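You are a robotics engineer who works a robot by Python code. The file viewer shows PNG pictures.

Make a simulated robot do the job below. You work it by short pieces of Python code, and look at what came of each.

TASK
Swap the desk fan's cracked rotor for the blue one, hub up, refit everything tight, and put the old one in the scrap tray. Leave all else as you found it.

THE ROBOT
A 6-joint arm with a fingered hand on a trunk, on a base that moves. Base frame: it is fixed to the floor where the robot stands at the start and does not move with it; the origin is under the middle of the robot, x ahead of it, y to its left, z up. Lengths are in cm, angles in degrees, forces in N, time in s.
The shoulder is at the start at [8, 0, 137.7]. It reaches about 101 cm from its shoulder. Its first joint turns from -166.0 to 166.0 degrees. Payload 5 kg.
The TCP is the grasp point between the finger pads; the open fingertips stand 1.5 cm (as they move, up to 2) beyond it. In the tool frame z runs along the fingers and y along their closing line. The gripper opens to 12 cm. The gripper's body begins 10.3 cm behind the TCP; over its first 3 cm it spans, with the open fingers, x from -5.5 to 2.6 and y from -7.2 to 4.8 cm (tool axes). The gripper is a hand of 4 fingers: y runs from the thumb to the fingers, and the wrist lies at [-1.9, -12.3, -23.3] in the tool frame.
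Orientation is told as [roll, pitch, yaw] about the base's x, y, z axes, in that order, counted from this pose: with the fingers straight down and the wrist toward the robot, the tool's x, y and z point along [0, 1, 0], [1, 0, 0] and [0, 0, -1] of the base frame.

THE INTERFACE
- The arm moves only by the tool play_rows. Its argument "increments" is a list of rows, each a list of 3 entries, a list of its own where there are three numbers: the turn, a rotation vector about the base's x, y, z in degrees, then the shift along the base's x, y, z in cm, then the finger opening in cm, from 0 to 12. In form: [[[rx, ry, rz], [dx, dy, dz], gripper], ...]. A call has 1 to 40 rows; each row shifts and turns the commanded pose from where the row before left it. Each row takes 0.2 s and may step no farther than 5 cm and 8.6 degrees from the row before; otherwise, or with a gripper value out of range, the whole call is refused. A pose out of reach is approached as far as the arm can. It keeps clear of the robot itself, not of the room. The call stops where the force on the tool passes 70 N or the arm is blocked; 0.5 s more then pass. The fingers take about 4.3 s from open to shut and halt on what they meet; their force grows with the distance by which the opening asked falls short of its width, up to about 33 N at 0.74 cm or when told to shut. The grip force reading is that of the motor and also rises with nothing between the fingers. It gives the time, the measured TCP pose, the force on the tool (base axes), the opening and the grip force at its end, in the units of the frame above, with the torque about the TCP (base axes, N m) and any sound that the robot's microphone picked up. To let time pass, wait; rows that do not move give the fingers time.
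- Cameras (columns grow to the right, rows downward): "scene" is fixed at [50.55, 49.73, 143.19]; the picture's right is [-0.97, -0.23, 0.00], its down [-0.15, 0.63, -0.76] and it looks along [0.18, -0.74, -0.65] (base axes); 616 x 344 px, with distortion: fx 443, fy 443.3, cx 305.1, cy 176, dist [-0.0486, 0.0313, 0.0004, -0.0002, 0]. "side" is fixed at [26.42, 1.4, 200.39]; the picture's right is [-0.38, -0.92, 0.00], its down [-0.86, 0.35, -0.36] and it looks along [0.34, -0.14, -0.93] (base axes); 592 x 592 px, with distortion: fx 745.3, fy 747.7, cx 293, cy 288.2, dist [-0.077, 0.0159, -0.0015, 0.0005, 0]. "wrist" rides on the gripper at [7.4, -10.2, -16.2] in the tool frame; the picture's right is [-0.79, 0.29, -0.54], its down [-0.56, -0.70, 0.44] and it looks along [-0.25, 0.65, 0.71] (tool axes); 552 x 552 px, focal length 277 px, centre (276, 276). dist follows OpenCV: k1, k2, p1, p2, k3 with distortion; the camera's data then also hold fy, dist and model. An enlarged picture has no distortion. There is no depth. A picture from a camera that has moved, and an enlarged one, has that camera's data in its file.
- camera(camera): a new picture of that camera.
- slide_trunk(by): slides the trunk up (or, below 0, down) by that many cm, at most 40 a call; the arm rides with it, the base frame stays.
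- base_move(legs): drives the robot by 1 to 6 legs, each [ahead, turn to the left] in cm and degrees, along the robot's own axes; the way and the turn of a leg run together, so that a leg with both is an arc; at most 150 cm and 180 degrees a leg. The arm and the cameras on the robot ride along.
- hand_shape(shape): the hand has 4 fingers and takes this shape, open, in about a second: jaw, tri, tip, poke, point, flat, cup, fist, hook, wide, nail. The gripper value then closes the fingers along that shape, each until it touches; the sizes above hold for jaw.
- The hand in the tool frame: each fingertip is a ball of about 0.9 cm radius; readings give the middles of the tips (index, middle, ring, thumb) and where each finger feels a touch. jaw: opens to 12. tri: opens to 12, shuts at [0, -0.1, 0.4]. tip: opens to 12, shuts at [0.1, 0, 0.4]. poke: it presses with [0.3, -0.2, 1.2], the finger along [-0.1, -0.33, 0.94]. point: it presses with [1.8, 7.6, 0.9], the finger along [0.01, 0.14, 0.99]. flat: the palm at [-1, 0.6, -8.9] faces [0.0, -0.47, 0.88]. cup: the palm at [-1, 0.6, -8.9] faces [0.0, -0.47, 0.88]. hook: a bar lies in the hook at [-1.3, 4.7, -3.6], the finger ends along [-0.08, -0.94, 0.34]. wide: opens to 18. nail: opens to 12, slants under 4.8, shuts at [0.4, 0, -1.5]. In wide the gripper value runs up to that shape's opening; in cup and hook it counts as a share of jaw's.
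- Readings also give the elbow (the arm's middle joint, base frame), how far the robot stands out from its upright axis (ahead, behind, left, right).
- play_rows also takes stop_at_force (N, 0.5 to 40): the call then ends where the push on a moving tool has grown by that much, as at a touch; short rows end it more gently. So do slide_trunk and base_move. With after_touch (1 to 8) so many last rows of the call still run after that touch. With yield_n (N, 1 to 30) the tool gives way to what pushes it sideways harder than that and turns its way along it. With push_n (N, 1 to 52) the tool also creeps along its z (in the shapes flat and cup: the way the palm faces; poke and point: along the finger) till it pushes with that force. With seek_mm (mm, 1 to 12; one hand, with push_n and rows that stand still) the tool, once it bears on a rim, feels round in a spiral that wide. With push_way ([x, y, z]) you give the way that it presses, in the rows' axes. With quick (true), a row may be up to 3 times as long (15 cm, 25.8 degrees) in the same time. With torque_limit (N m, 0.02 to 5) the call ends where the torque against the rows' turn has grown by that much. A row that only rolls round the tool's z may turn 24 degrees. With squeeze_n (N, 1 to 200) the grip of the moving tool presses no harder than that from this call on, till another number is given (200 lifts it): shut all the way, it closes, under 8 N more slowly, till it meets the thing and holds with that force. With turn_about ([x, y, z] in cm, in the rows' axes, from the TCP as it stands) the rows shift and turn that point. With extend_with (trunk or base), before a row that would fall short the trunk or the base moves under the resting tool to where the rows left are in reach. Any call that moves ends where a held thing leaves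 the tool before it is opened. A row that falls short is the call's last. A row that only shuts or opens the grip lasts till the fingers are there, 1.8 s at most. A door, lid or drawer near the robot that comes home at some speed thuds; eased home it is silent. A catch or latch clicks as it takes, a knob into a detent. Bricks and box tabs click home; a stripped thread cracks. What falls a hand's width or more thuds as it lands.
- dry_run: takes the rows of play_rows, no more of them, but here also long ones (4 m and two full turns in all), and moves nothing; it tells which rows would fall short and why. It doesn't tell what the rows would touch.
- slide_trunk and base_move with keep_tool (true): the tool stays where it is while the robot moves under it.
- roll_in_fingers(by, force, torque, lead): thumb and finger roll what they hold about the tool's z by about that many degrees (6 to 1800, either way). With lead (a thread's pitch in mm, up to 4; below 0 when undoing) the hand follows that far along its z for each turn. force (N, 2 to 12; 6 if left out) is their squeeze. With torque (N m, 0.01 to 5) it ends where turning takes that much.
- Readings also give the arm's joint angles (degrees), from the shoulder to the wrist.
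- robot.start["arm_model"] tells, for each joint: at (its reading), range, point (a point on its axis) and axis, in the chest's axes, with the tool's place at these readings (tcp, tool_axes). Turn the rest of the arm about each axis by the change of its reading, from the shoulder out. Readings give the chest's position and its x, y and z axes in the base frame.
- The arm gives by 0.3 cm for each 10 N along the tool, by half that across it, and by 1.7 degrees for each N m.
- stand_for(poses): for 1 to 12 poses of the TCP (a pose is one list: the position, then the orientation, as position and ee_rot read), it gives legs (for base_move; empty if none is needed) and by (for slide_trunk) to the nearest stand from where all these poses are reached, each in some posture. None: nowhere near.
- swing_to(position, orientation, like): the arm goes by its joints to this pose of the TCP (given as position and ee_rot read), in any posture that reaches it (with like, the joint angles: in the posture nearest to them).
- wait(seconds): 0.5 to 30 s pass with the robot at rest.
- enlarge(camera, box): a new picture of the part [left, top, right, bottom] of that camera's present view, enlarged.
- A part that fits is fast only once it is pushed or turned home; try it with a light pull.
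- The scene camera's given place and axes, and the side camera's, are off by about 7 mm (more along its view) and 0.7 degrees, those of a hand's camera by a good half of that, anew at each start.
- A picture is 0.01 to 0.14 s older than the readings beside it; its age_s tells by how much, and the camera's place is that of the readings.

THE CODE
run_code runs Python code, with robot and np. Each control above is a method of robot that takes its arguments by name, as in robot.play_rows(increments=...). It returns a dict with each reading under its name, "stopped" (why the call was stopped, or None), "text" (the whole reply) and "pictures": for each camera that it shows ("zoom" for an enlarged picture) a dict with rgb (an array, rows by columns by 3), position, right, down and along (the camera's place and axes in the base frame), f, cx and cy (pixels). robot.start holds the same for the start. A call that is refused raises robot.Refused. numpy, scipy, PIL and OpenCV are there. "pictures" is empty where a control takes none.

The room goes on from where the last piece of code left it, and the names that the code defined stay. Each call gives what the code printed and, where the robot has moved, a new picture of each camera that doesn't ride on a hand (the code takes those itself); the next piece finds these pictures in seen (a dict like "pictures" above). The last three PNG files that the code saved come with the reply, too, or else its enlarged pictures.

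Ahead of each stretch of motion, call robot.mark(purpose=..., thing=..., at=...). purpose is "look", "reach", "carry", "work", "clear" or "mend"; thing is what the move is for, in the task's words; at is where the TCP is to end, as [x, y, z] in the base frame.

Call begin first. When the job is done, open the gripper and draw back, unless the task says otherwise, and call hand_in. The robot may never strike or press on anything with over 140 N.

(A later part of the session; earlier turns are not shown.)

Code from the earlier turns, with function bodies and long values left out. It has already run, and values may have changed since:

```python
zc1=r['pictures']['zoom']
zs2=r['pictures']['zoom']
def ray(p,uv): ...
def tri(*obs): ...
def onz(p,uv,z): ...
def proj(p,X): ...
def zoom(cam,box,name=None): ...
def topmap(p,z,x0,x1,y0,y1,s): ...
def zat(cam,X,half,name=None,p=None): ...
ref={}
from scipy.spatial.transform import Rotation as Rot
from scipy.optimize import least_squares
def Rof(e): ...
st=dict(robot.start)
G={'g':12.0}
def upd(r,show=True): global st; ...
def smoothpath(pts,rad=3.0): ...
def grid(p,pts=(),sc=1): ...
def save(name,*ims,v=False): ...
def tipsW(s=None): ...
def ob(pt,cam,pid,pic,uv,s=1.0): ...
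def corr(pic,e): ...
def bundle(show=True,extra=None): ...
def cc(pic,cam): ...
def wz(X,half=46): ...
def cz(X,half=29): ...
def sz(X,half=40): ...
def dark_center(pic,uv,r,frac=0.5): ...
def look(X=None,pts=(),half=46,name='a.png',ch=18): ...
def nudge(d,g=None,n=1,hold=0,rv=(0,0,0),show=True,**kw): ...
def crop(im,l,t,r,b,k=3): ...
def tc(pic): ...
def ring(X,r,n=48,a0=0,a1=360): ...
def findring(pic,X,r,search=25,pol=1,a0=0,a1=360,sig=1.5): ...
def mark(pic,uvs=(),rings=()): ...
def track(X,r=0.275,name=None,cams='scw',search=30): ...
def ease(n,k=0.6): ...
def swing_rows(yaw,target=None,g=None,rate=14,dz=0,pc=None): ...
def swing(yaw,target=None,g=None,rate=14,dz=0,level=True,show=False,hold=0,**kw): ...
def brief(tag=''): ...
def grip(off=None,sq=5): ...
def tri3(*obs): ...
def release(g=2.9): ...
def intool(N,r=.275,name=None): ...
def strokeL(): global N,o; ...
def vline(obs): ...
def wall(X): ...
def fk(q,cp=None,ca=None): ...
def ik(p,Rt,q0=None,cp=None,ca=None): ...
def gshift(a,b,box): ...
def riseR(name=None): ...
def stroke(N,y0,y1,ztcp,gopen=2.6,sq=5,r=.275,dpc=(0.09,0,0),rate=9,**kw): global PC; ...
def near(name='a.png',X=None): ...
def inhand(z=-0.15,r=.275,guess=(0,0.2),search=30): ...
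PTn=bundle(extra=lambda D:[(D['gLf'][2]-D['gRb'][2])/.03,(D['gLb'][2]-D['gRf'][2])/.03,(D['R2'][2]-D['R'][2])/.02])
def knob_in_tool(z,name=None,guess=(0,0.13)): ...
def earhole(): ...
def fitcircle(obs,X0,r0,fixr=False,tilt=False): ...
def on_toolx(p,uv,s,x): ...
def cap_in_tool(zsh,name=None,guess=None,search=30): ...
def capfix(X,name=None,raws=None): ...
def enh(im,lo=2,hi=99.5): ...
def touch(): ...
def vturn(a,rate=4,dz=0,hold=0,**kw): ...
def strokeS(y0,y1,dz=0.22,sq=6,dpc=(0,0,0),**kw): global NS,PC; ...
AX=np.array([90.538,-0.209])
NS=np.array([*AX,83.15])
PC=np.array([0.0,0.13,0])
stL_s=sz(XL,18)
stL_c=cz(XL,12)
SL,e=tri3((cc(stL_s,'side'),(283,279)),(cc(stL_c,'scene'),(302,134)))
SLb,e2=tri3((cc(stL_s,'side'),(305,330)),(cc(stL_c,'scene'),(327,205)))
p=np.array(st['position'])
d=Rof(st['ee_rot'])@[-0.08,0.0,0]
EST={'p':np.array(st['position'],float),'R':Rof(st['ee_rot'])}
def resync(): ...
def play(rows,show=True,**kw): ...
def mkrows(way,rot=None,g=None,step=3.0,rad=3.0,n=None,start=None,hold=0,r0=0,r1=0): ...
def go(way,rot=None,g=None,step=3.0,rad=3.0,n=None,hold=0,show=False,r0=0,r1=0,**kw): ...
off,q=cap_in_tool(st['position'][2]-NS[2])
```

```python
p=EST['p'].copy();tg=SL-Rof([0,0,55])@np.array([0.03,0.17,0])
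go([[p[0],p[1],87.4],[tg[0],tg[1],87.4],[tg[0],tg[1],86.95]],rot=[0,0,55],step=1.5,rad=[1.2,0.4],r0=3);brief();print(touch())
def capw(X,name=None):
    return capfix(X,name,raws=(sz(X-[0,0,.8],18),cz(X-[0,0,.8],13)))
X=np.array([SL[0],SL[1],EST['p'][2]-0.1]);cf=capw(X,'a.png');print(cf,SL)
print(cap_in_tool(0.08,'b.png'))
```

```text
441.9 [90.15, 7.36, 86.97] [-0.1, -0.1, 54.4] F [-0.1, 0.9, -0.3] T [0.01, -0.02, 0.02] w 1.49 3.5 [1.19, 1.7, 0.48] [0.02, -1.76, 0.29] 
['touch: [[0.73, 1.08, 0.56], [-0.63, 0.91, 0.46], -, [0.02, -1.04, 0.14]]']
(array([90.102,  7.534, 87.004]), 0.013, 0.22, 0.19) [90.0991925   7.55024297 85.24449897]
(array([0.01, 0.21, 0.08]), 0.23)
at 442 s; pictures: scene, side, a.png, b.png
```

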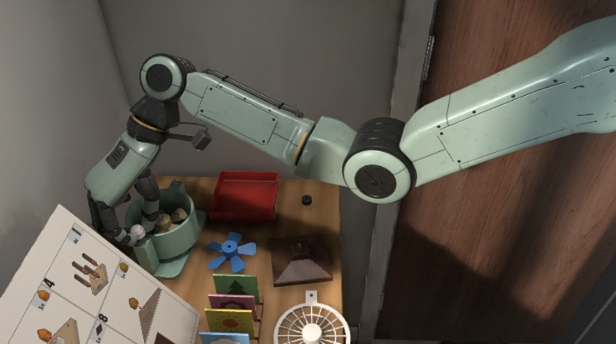

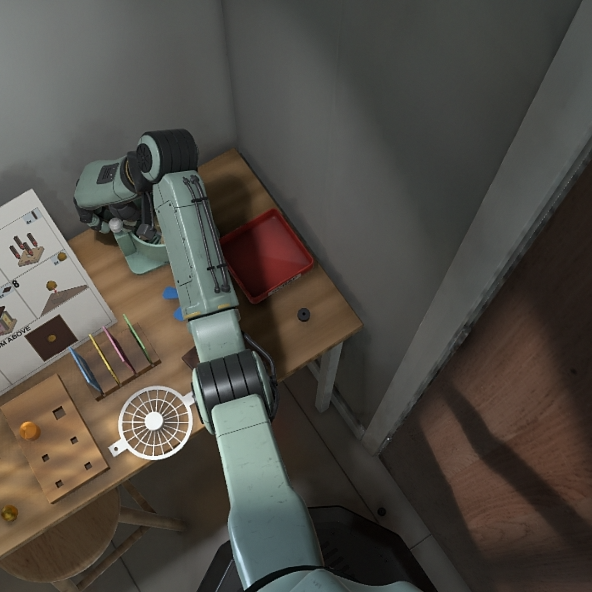

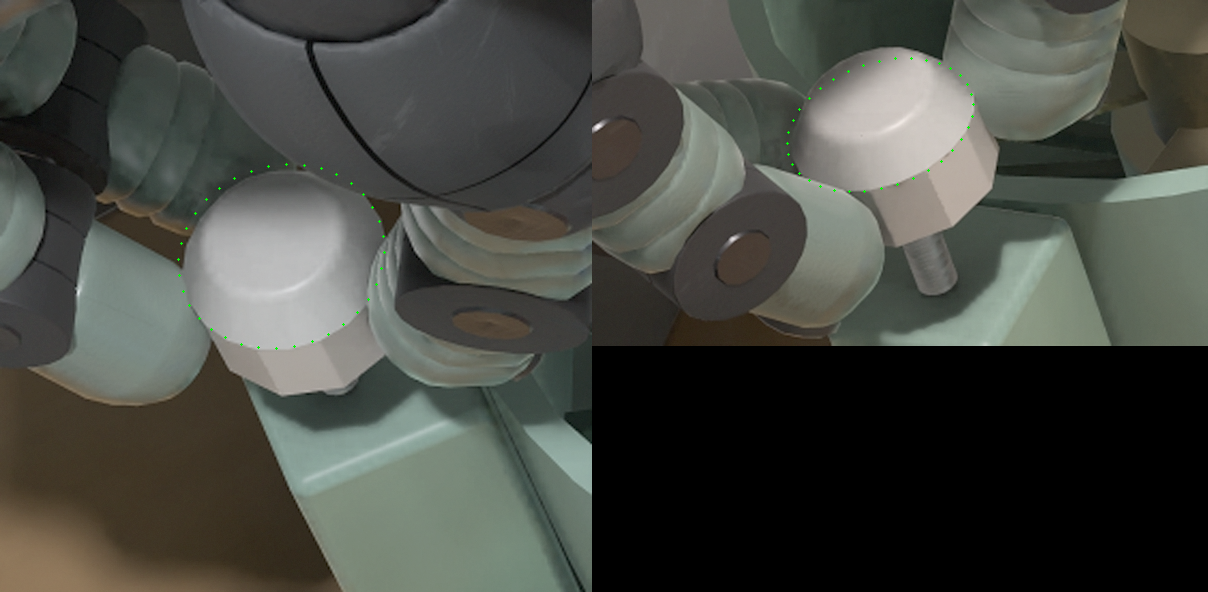

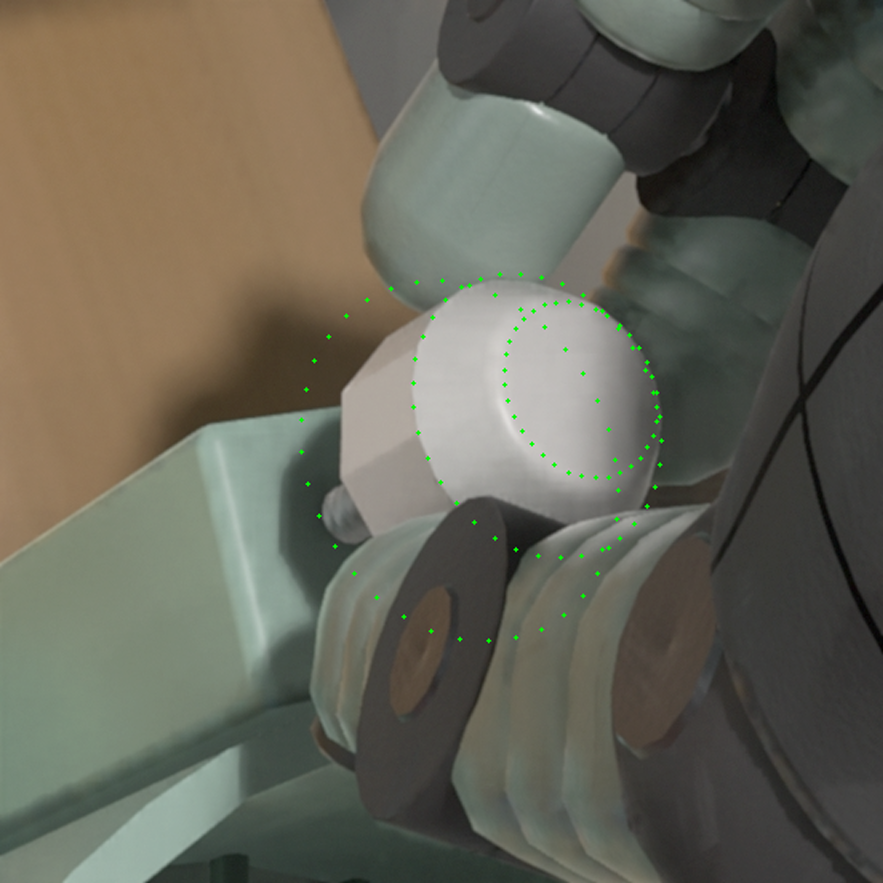

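```python
def fitgon(obs,X0,R=1.15):
    # obs: (pic, uv, radius(0 = axis), height); vertices are matched to the nearest of 10
    best=None
    for a0 in (0,12,24):
        def f(x):
            Q=Rot.from_rotvec([x[3],x[4],0],degrees=True).as_matrix();out=[]
            for p,uv,r,h in obs:
                a=np.radians(x[5]+36*np.arange(10));M=np.stack([r*np.cos(a),r*np.sin(a),h+0*a],1)@Q.T+x[:3]
                D=proj(p,M).T-uv;out.append(D[np.linalg.norm(D,axis=1).argmin()])
            return np.concatenate(out)
        s=least_squares(f,np.r_[X0,0,0,a0])
        if best is None or s.cost<best.cost: best=s
    Q=Rot.from_rotvec([best.x[3],best.x[4],0],degrees=True).as_matrix()
    return best.x[:3].round(3),Q[:,2].round(3),round(best.x[5]%36,1),np.abs(best.fun).max().round(1)
ps,pc=cc(sz(X-[0,0,.8],18),'side'),cc(cz(X-[0,0,.8],13),'scene')
obs=[(ps,uv,1.15,0) for uv in ((225,368),(281,395),(346,387))]+[(pc,uv,1.15,0) for uv in ((303,247),(361,227),(401,188),(405,145))]+[(ps,(269,238),0,1.77),(pc,(287,88),0,1.77),(ps,(265,347),1.15,1.16),(ps,(329,338),1.15,1.16),(pc,(337,172),1.15,1.16),(pc,(280,191),1.15,1.16)]
F=fitgon(obs,cf[0]-[0,0,1.16]);print(F,SL)
```

```text
(array([90.053,  7.501, 85.909]), array([-0.025,  0.007,  1.   ]), np.float64(5.2), np.float64(5.1)) [90.0991925   7.55024297 85.24449897]
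at 442 s; pictures: 582_zoom.png, 583_zoom.png
```

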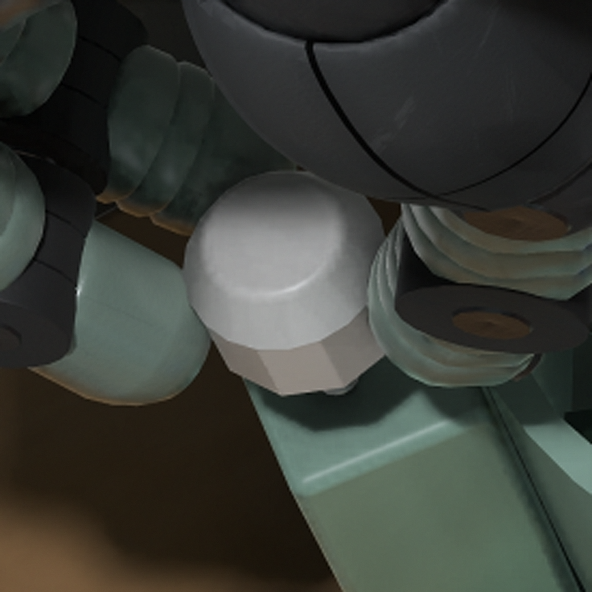

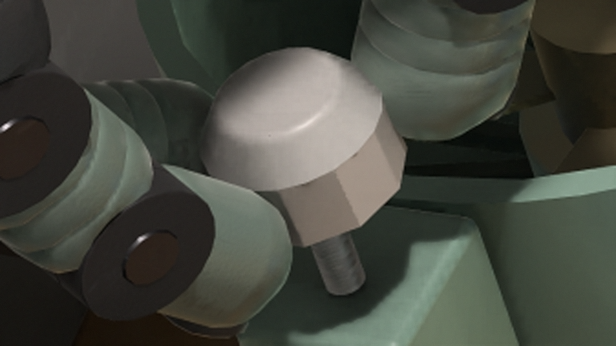

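```python
play([[[0,0,0],[0.04,0.06,-0.3],0.0]]+[[[0,0,0],[0,0,-0.13],0.0]]*11,False,stop_at_force=1.8);brief();print(touch())
X=np.array([SL[0],SL[1],st['position'][2]+0.05]);cf=capw(X,'a.png');print(cf);print(cap_in_tool(0.08,'b.png'))
```

```text
444.9 [90.19, 7.5, 85.59] [-0.1, -0.1, 54.4] F [-0.3, -0.1, 0.3] T [-0.03, 0.03, -0.01] w 1.49 3.4 [1.19, 1.7, 0.48] [0.02, -1.76, 0.29] stopped in row 12: the force on the tool changed by as much as was asked; the commanded pose now lies on the row's line, as far along as the tool got
['touch: [[0.69, 1.06, 0.44], [-0.58, 0.9, 0.41], -, [0.26, -1.11, 0.49]]']
(array([90.181,  7.514, 85.471]), 0.005, 0.22, 0.19)
(array([0.  , 0.23, 0.08]), 0.23)
at 445 s; pictures: scene, side, a.png, b.png
```

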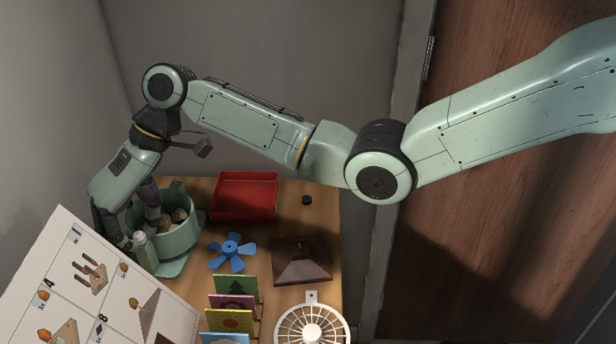

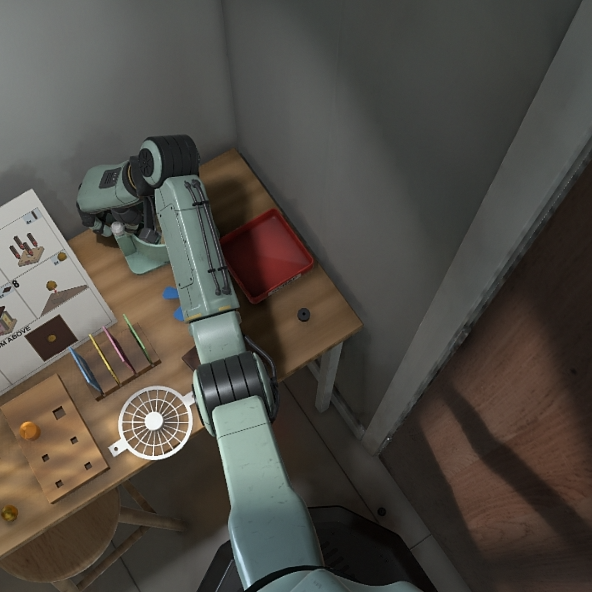

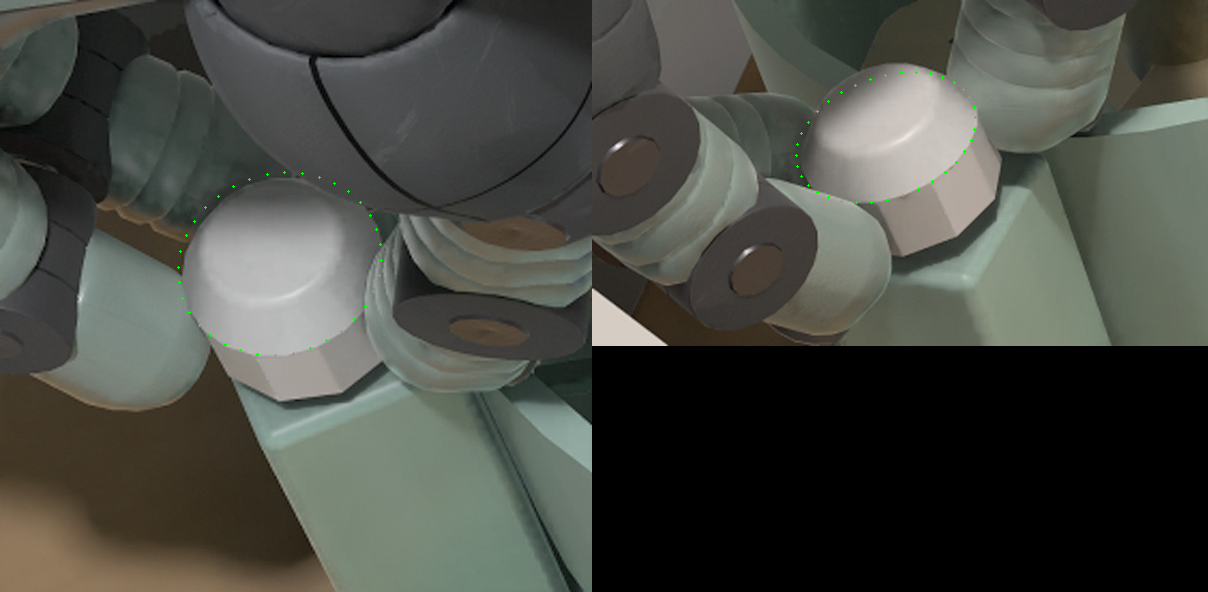

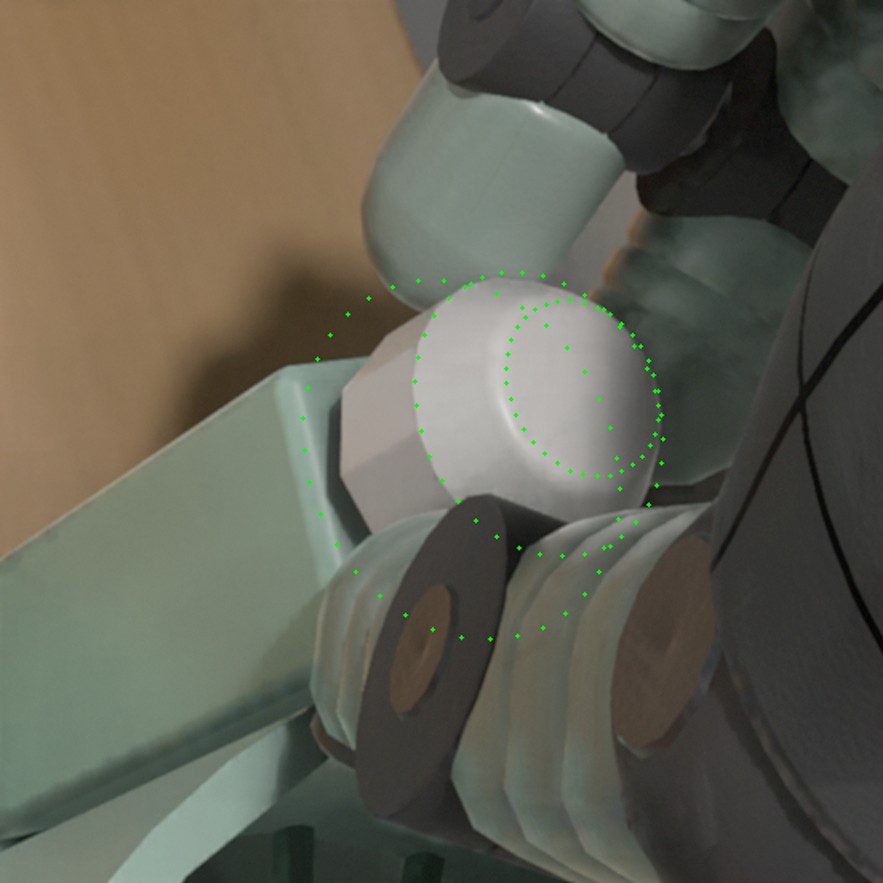

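```python
robot.mark(purpose='clear',thing="rotor's spinner cap",at=[90.2,7.5,88.5])
release(2.7);parkS=dict(st);cfS=capw(X-[0,0,.3]);print(cfS)
robot.mark(purpose='reach',thing="cracked rotor",at=[*AX.round(1),81.5])
p=EST['p'].copy();go([[p[0],p[1],89],[*AX,89],[*AX,88]],rot=[0,0,25],step=2.2,rad=[1.2,.5],r0=3);brief()
upd(robot.hand_shape(shape='tip'),False);G['g']=12.;PC=np.array([0.08,-0.05,0])
sR_=sz([*AX,82],42);cR_=cz([*AX,82],30);cR2=cz([*AX,82],13);wR=wz([*AX,82],70)
save('a.png',grid(sR_),grid(cR_),grid(wR));save('b.png',grid(cR2),grid(cz(X-[0,0,.8],13)))
```

```text
(array([90.126,  7.562, 85.354]), 0.005, 0.34, 0.36)
 448.6 [90.58, -0.34, 87.98] [0.1, -0.1, 25.1] F [0.7, -0.3, 0.7] T [0.0, -0.03, 0.04] w 2.9 0.0 [1.21, 2.26, 0.47] [-0.02, -2.41, 0.24]
at 450 s; pictures: scene, side, a.png, b.png
```

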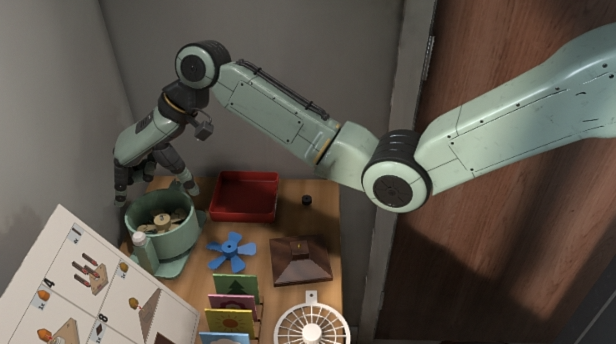

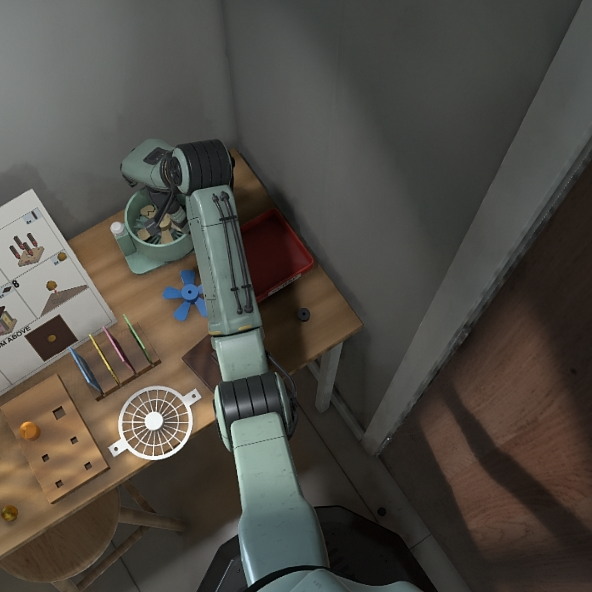

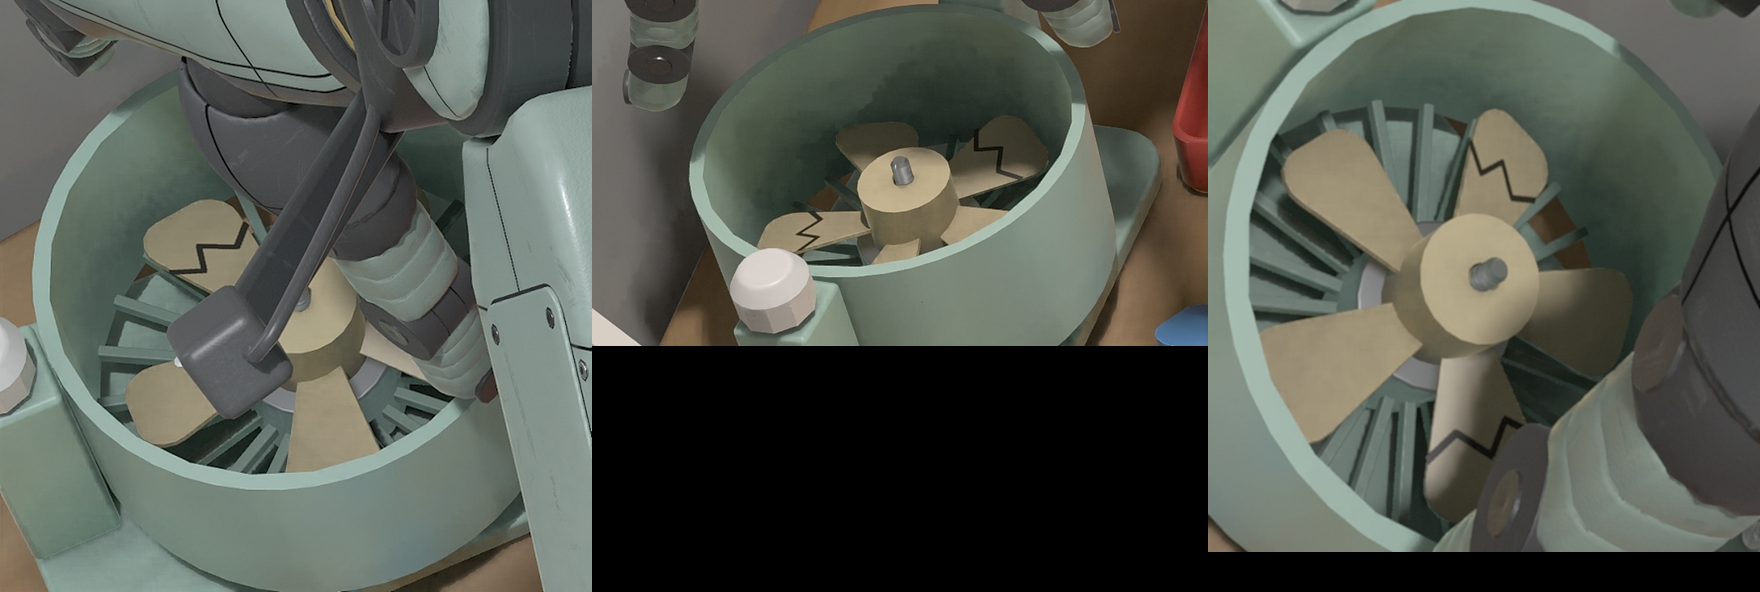

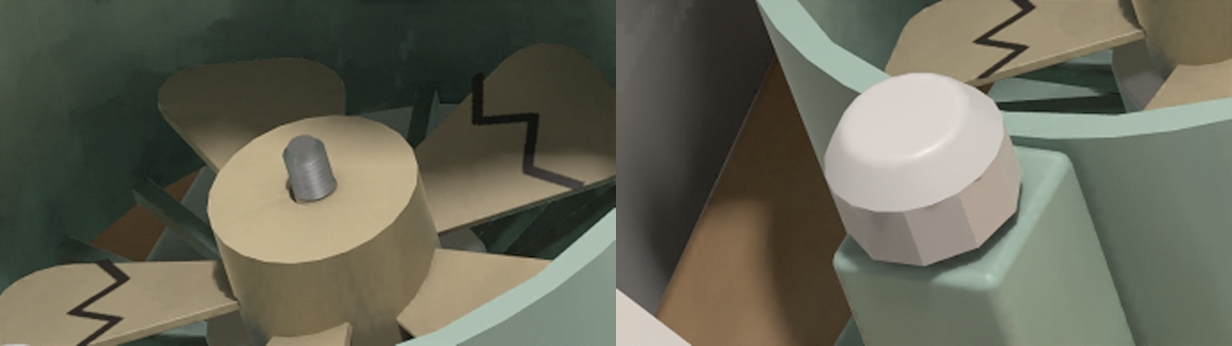

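```python
def oncyl(p,uv,c,r):
    o_,d=ray(p,uv);a=d[:2]@d[:2];b=2*d[:2]@(o_[:2]-c[:2]);cc_=((o_[:2]-c[:2])**2).sum()-r*r
    t=(-b-np.sqrt(max(b*b-4*a*cc_,0)))/2/a;X=o_+t*d-c;return round(np.degrees(np.arctan2(X[1],X[0]))),round(X[2],2)
B=PTn['B']
for p,uvs in ((cc(ref['sB'],'side'),[(376,343),(338,389),(304,394),(249,381),(318,409)]),(cc(ref['cB'],'scene'),[(340,203),(303,229),(278,222),(251,210),(290,244)]),(cc(ref['w0'],'wrist'),[(111,497),(145,503),(171,491),(157,513),(150,520)])):
    print([oncyl(p,uv,B,1.5) for uv in uvs])
p=cc(wR,'wrist');hub=np.array([*AX,81.68])
for uv in ((105,150),(298,115),(420,325),(265,505),(70,385)):
    X=onz(p,uv,80.1)-hub;print(X.round(1),round(np.degrees(np.arctan2(X[1],X[0]))))
p=cc(ref['sB'],'side')
for uv in ((275,95),(530,210),(485,495),(185,552),(48,300)):
    X=onz(p,uv,B[2]-1.6)-B;print('blue',X.round(1),round(np.degrees(np.arctan2(X[1],X[0]))))
print(tri((cc(cR2,'scene'),(303,147)),(cc(wR,'wrist'),(289,269))))
```

```text
[(-131, np.float64(-1.33)), (-175, np.float64(-1.63)), (160, np.float64(-1.46)), (109, np.float64(-2.1)), (166, np.float64(-2.35))]
[(160, np.float64(-1.42)), (114, np.float64(-1.74)), (88, np.float64(-1.46)), (46, np.float64(-1.74)), (97, np.float64(-2.37))]
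[(180, np.float64(-1.91)), (-132, np.float64(-1.47)), (-79, np.float64(-1.13)), (-103, np.float64(-1.98)), (-112, np.float64(-2.29))]
[-0.7  4.7 -1.6] 98
[ 4.3  2.8 -1.6] 32
[ 3.6 -3.6 -1.6] -45
[-2.4 -3.9 -1.6] -122
[-4.4  0.8 -1.6] 169
blue [ 4.8 -1.  -1.6] -12
blue [ 0.6 -4.9 -1.6] -83
blue [-4.6 -2.  -1.6] -156
blue [-3.5  3.7 -1.6] 134
blue [ 2.4  4.5 -1.6] 62
(array([90.58, -0.25, 82.54]), [0.01, 0.01])
at 450 s; pictures: none, as the robot has not moved
```

```python
SH=np.array([90.56,-0.22,82.55])
def hub_in_tool(z,name=None,guess=None,search=30,r=1.5):
    guess=PC if guess is None else guess
    w=zoom('wrist',[215,285,307,377]);p=tc(w);uv,q=findring(p,[guess[0],guess[1],z],r,search,pol=0,a0=-30,a1=200,sig=1.2)
    X=onz(p,uv,z)
    if name: save(name,crop(mark(p,rings=[(X,r),(X,.33)]),0,0,552,552,1.6))
    return X,round(q,2)
tg=np.array([*AX,0])-Rof([0,0,22])@PC
go([[tg[0],tg[1],86.3]],rot=[0,-2,22],g=3.9,n=11);brief();assert st['width']<5
go([[tg[0],tg[1],82.4]],rot=[0,-2,22],g=3.9,step=1.3);brief()
off,q=hub_in_tool(EST['p'][2]-81.68,'b.png');print(off,q);near()
```

```text
454.8 [90.43, -0.25, 86.22] [-0.1, -1.8, 21.9] F [-1.0, -0.4, -0.6] T [0.03, 0.0, 0.01] w 3.87 0.0 [-0.03, 2.87, 0.48] [-0.02, -2.96, 0.3] 
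 456.3 [90.61, -0.23, 82.49] [-0.2, -1.8, 21.9] F [-0.2, -0.2, 0.2] T [-0.01, -0.01, -0.03] w 3.87 0.0 [-0.03, 2.87, 0.48] [-0.02, -2.96, 0.3] 
[0.02 0.04 0.75] 0.33
at 456 s; pictures: scene, side, b.png, a.png
```

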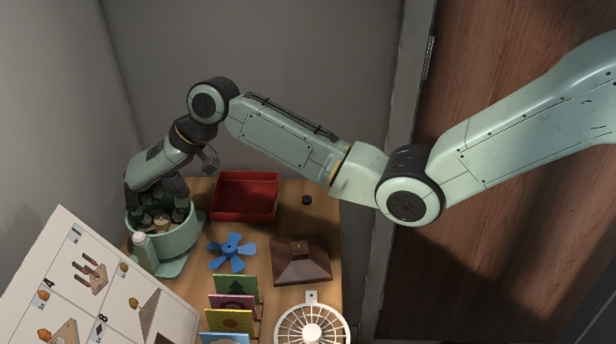

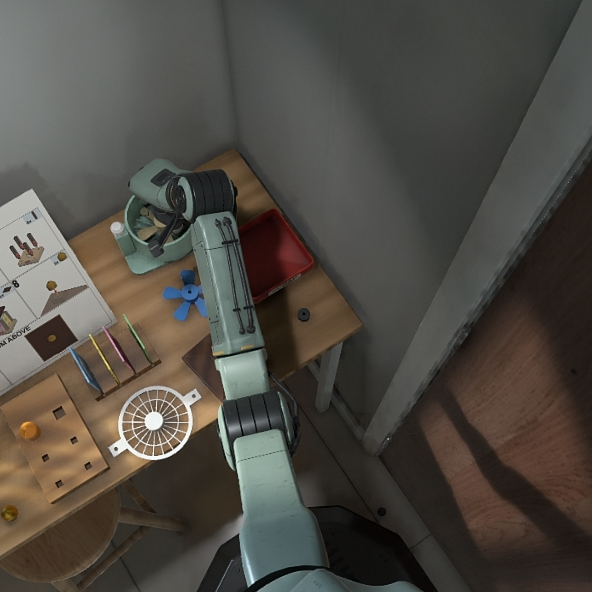

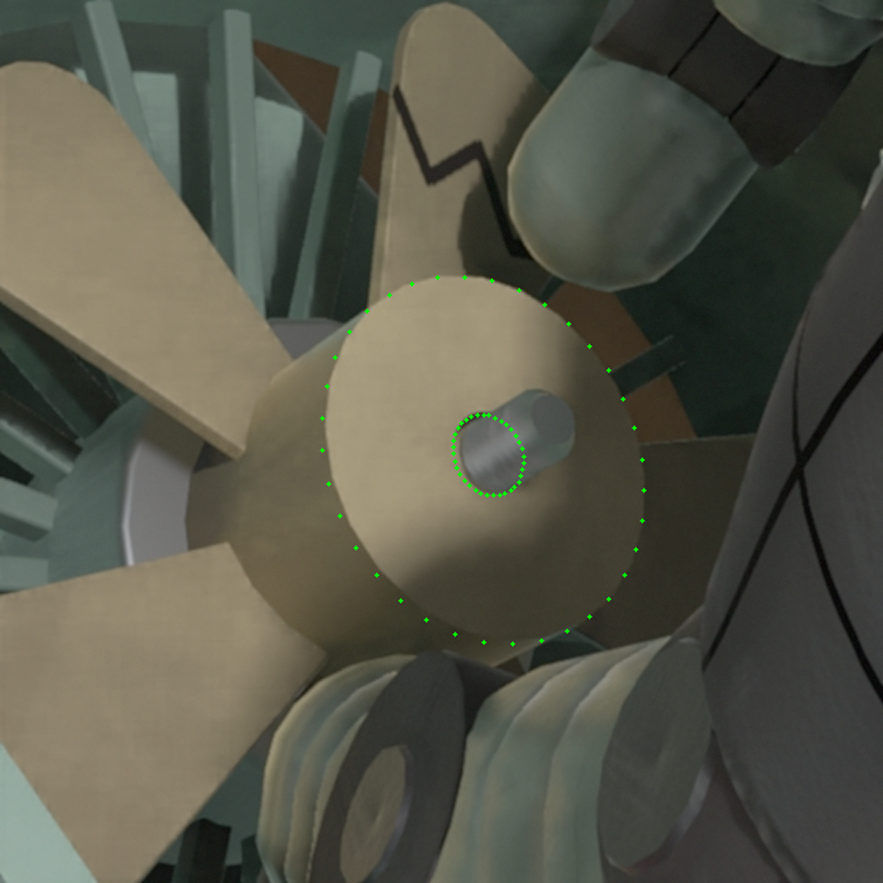

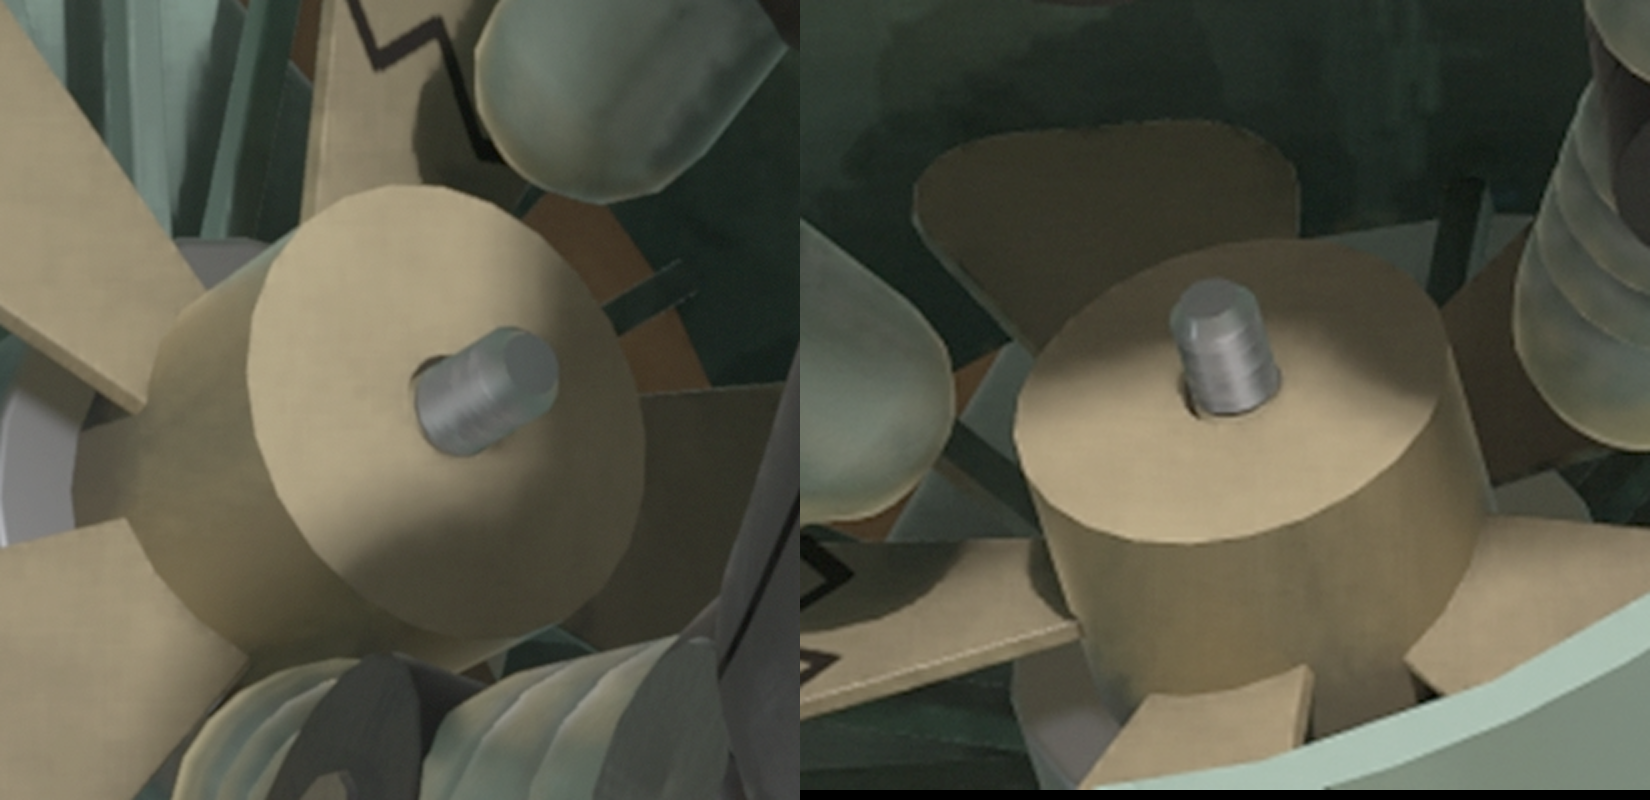

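```python
d=Rof([0,0,22])@[-0.03,0.06,0]
nudge([d[0],d[1],-0.8],n=6,g=3.6,show=False,stop_at_force=2);brief();print(touch())
off,q=hub_in_tool(EST['p'][2]-81.68);print(off,q)
grip(PC+0.7*(off-PC),4);nudge([0,0,0],n=1,show=False);brief();print(touch());zh=EST['p'][2]-81.68;print(hub_in_tool(zh));near()
rotorSeat=dict(st);rotorSeatEst=EST['p'].copy()
robot.mark(purpose='carry',thing="cracked rotor",at=[79,-15,77.8])
nudge([0,0,1.5],n=5,show=False,stop_at_force=3);brief();print(touch());print(hub_in_tool(zh,'b.png'))
```

```text
457.8 [90.65, -0.37, 81.73] [-0.2, -1.8, 21.9] F [-0.8, -0.1, 0.0] T [0.03, 0.02, 0.01] w 3.63 0.0 [0.0, 2.74, 0.48] [0.01, -2.77, 0.27] 
[]
[ 0.14 -0.09 -0.02] 0.32
 459.6 [90.76, -0.25, 81.71] [-0.2, -2.1, 21.9] F [0.74, -0.83, 2.76] T [0.02, -0.05, -0.03] w 2.24 4.3 [0.07, 1.94, 0.47] [0.0, -2.43, 0.43] 
['touch: [[0.33, 1.59, 0.87], -, -, [-0.03, -1.74, 0.42]]']
(array([ 0.16, -0.1 ,  0.  ]), 0.25)
 461.0 [90.73, -0.27, 82.28] [-0.3, -1.9, 21.9] F [0.0, -0.8, -1.9] T [-0.04, -0.04, -0.01] w 2.2 4.3 [0.13, 1.92, 0.47] [-0.02, -2.35, 0.32] stopped in row 5: the force on the tool changed by as much as was asked; the commanded pose now lies on the row's line, as far along as the tool got
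['touch: [[0.34, 1.26, 0.6], -, -, [-0.01, -1.74, 0.57]]']
(array([ 0.17, -0.09,  0.  ]), 0.26)
at 461 s; pictures: scene, side, a.png, b.png
```

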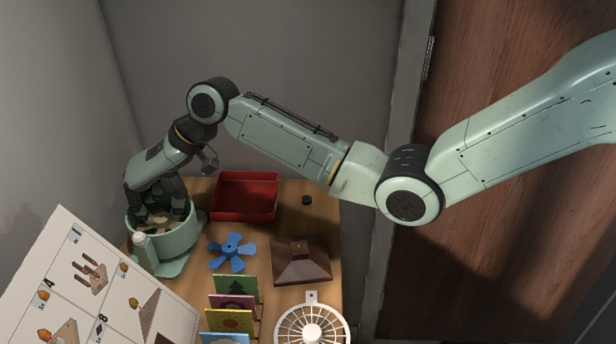

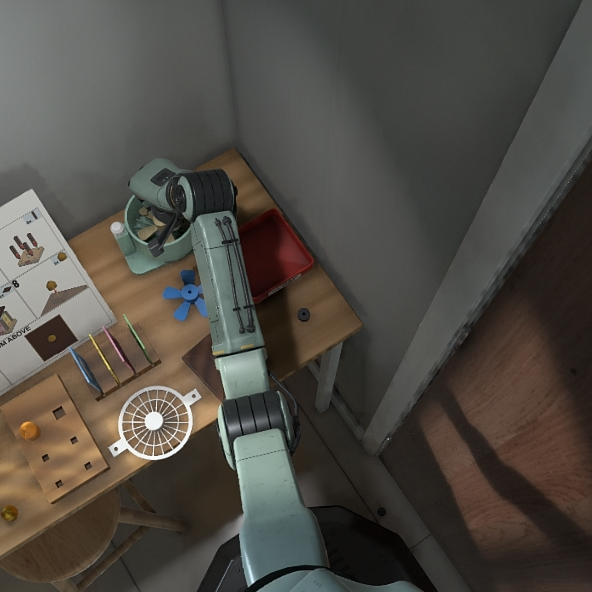

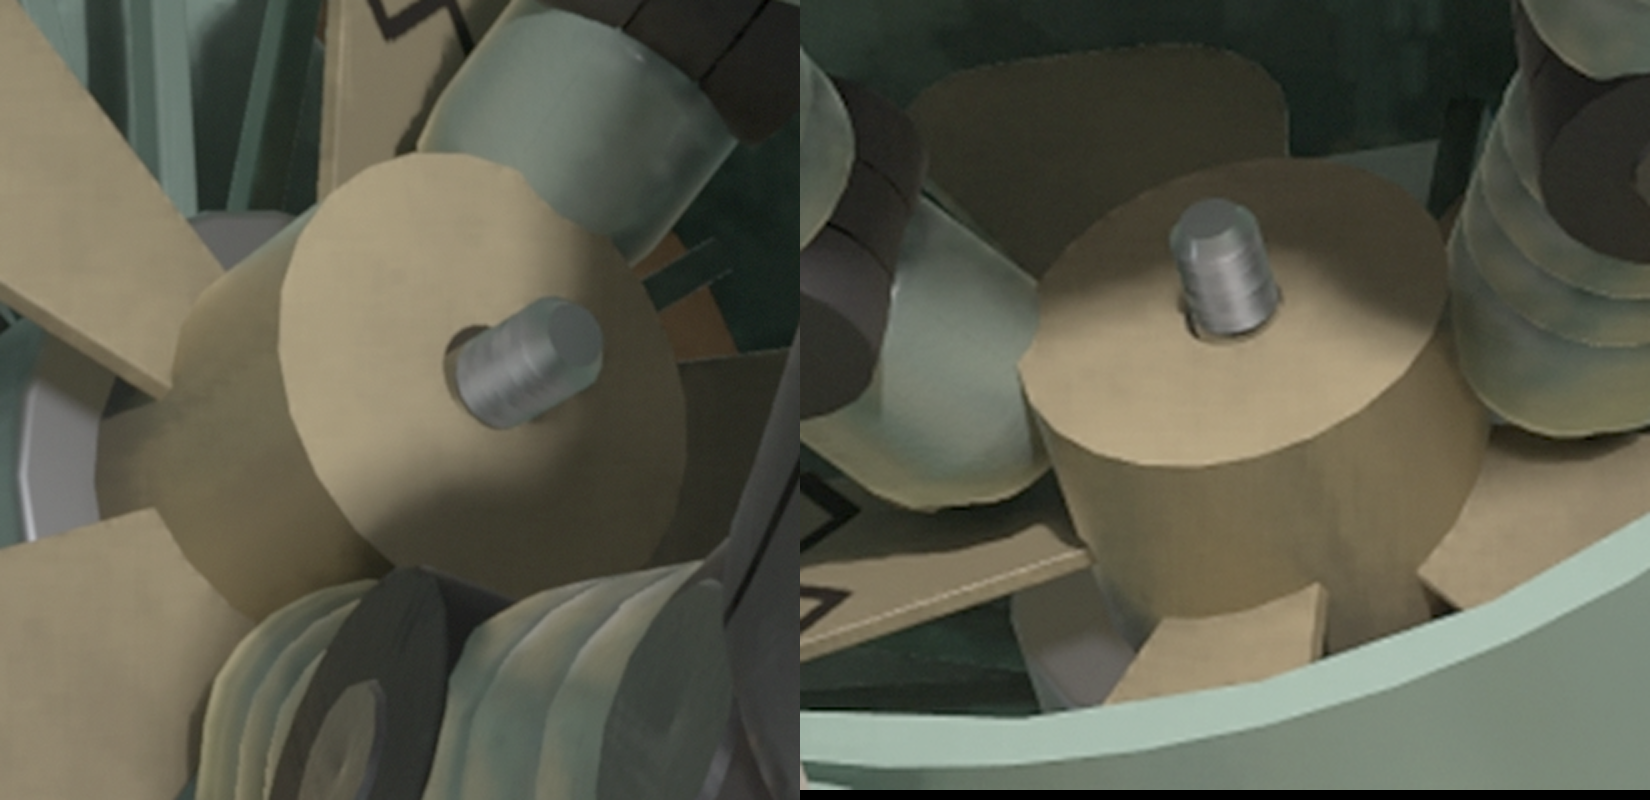

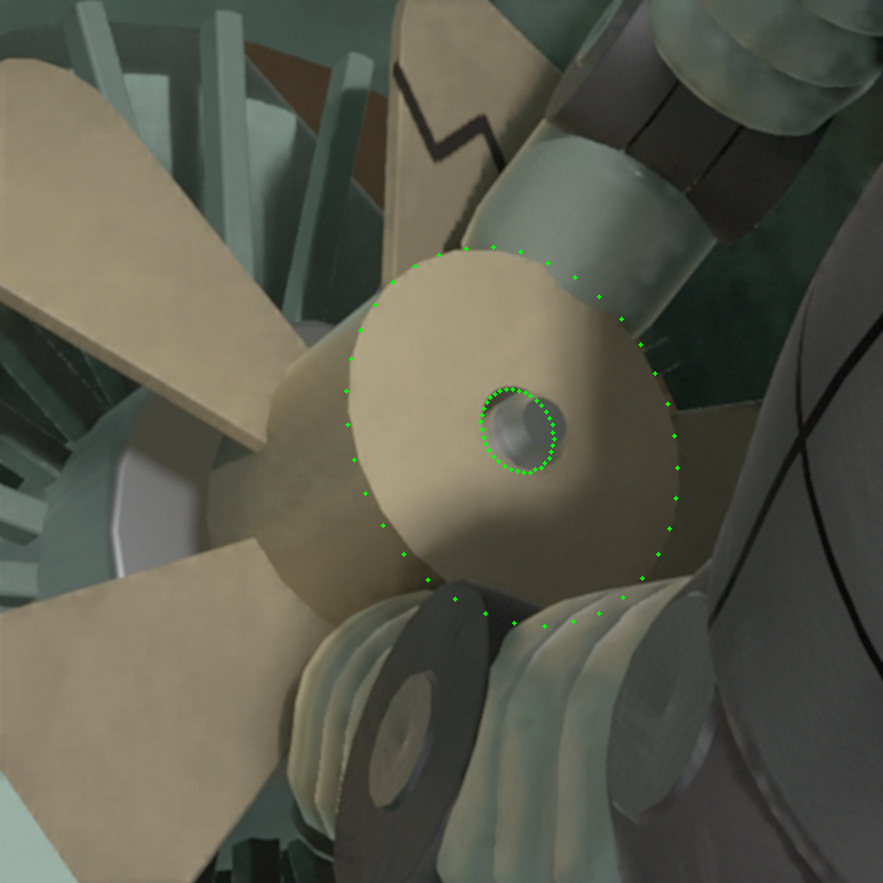

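```python
nudge([0,-0.05,1.6],n=5,show=False,stop_at_force=4,yield_n=1);brief();print(touch());print(hub_in_tool(zh,'b.png'))
if not st['stopped']:
    nudge([0,0,1.5],n=4,show=False,stop_at_force=4);brief();print(touch());print(hub_in_tool(zh,'b.png'))
save('a.png',grid(cz([*AX,84],30)))
```

```text
462.4 [90.73, -0.38, 83.94] [-0.3, -1.9, 21.9] F [0.5, 0.0, -0.2] T [0.01, -0.02, -0.01] w 2.53 2.8 [0.13, 1.92, 0.47] [-0.02, -2.35, 0.32] 
['touch: [[0.32, 1.56, 0.65], -, -, [0.05, -1.6, 0.34]]']
(array([ 0.17, -0.03,  0.  ]), 0.24)
 463.6 [90.65, -0.34, 85.48] [-0.3, -1.9, 21.9] F [-0.7, -0.6, 0.2] T [0.0, 0.0, -0.02] w 2.53 3.3 [0.13, 1.92, 0.47] [-0.02, -2.35, 0.32] 
['touch: [[0.33, 1.43, 0.59], -, -, [0.07, -1.61, 0.39]]']
(array([ 0.17, -0.04,  0.  ]), 0.21)
at 464 s; pictures: scene, side, b.png, a.png
```

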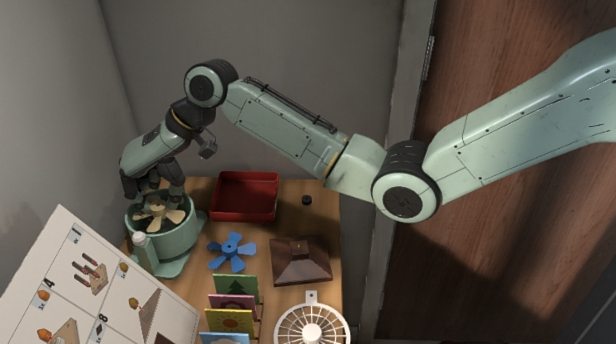

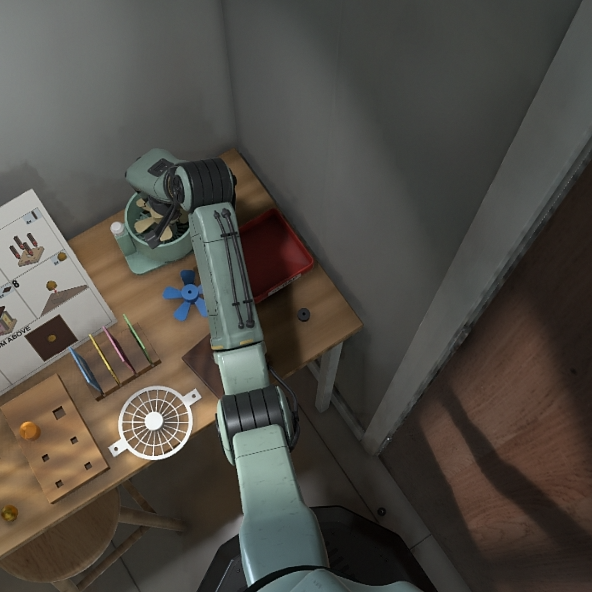

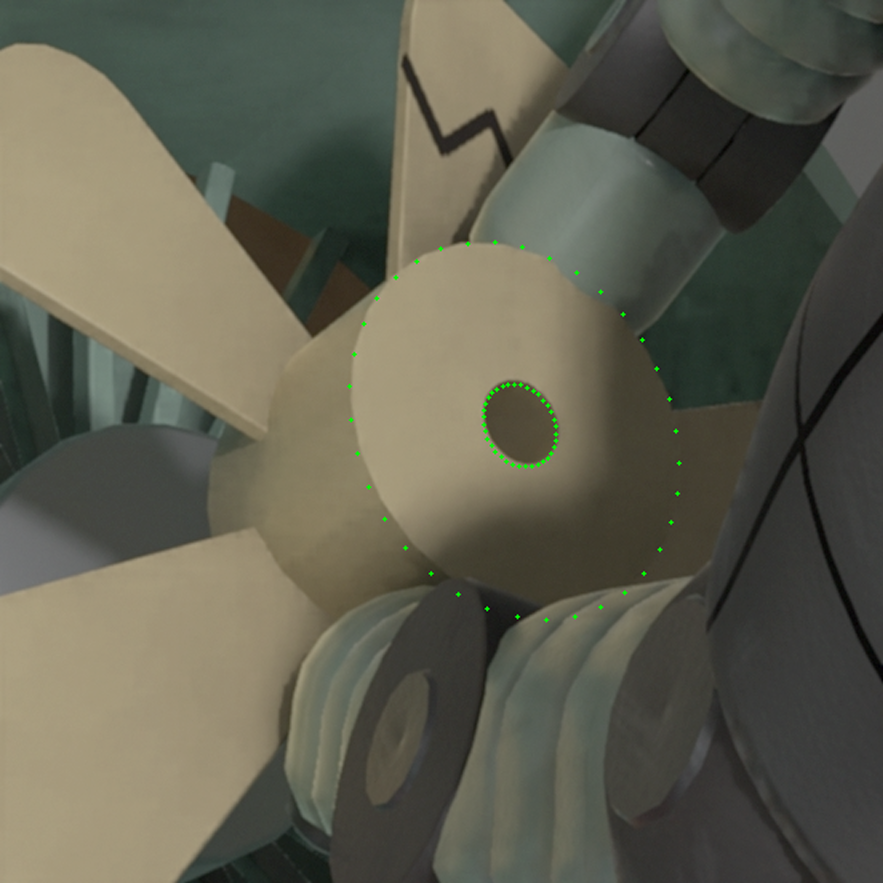

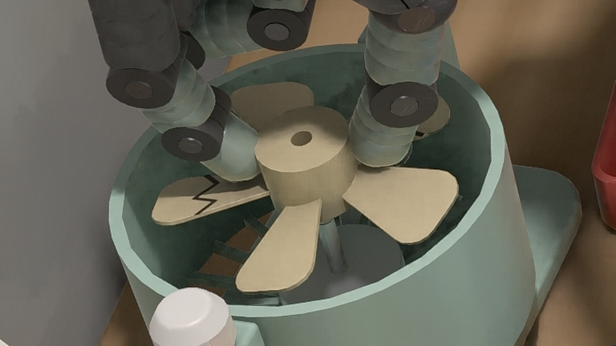

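```python
tcn=[onz(cc(zs2,'side'),uv,77.3) for uv in ((232,164),(419,54),(545,221),(352,344))];TC=np.mean(tcn,0);print(tcn,TC,wall(TC))
print(tri((cc(zs2,'side'),(240,167)),(cc(zc1,'scene'),(426,146))))
p=EST['p'].copy();tg=TC-Rof([0,0,0])@np.array([0.17,-0.04,0])
go([[p[0],p[1],89],[tg[0]+1,tg[1]+1.2,88.6],[tg[0],tg[1],84],[tg[0],tg[1],78.3]],rot=[0,-2,0],step=2.3,rad=[1.5,3,1],r0=3);brief();print(hub_in_tool(zh))
assert not st['stopped']
nudge([0,0,-1.1],n=9,show=False,stop_at_force=1.8);brief();print(hub_in_tool(zh))
save('a.png',grid(cz(TC,40)),grid(wz(TC,110)))
```

```text
[array([84.92, -7.55, 77.3 ]), array([ 87.49, -20.36,  77.3 ]), array([ 74.64, -23.1 ,  77.3 ]), array([ 71.78, -10.  ,  77.3 ])] [ 79.7075 -15.2525  77.3   ] (np.float64(24.191901992503325), np.float64(9.175689674561877))
(array([84.38, -7.88, 77.82]), [0.06, 0.06])
 467.5 [79.78, -15.4, 78.16] [-0.1, -1.9, 0.4] F [-1.0, 0.3, 0.6] T [-0.05, -0.02, 0.0] w 2.54 3.3 [0.13, 1.92, 0.47] [-0.02, -2.35, 0.32] 
(array([ 0.17, -0.04,  0.  ]), 0.25)
 469.5 [79.73, -15.57, 77.56] [-0.1, -2.1, 0.6] F [0.1, -0.1, 0.3] T [-0.04, 0.01, 0.01] w 2.58 2.8 [0.13, 1.92, 0.47] [-0.02, -2.35, 0.32] stopped in row 8: the force on the tool changed by as much as was asked; the commanded pose now lies on the row's line, as far along as the tool got
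(array([ 0.17, -0.05,  0.  ]), 0.24)
at 470 s; pictures: scene, side, a.png
```

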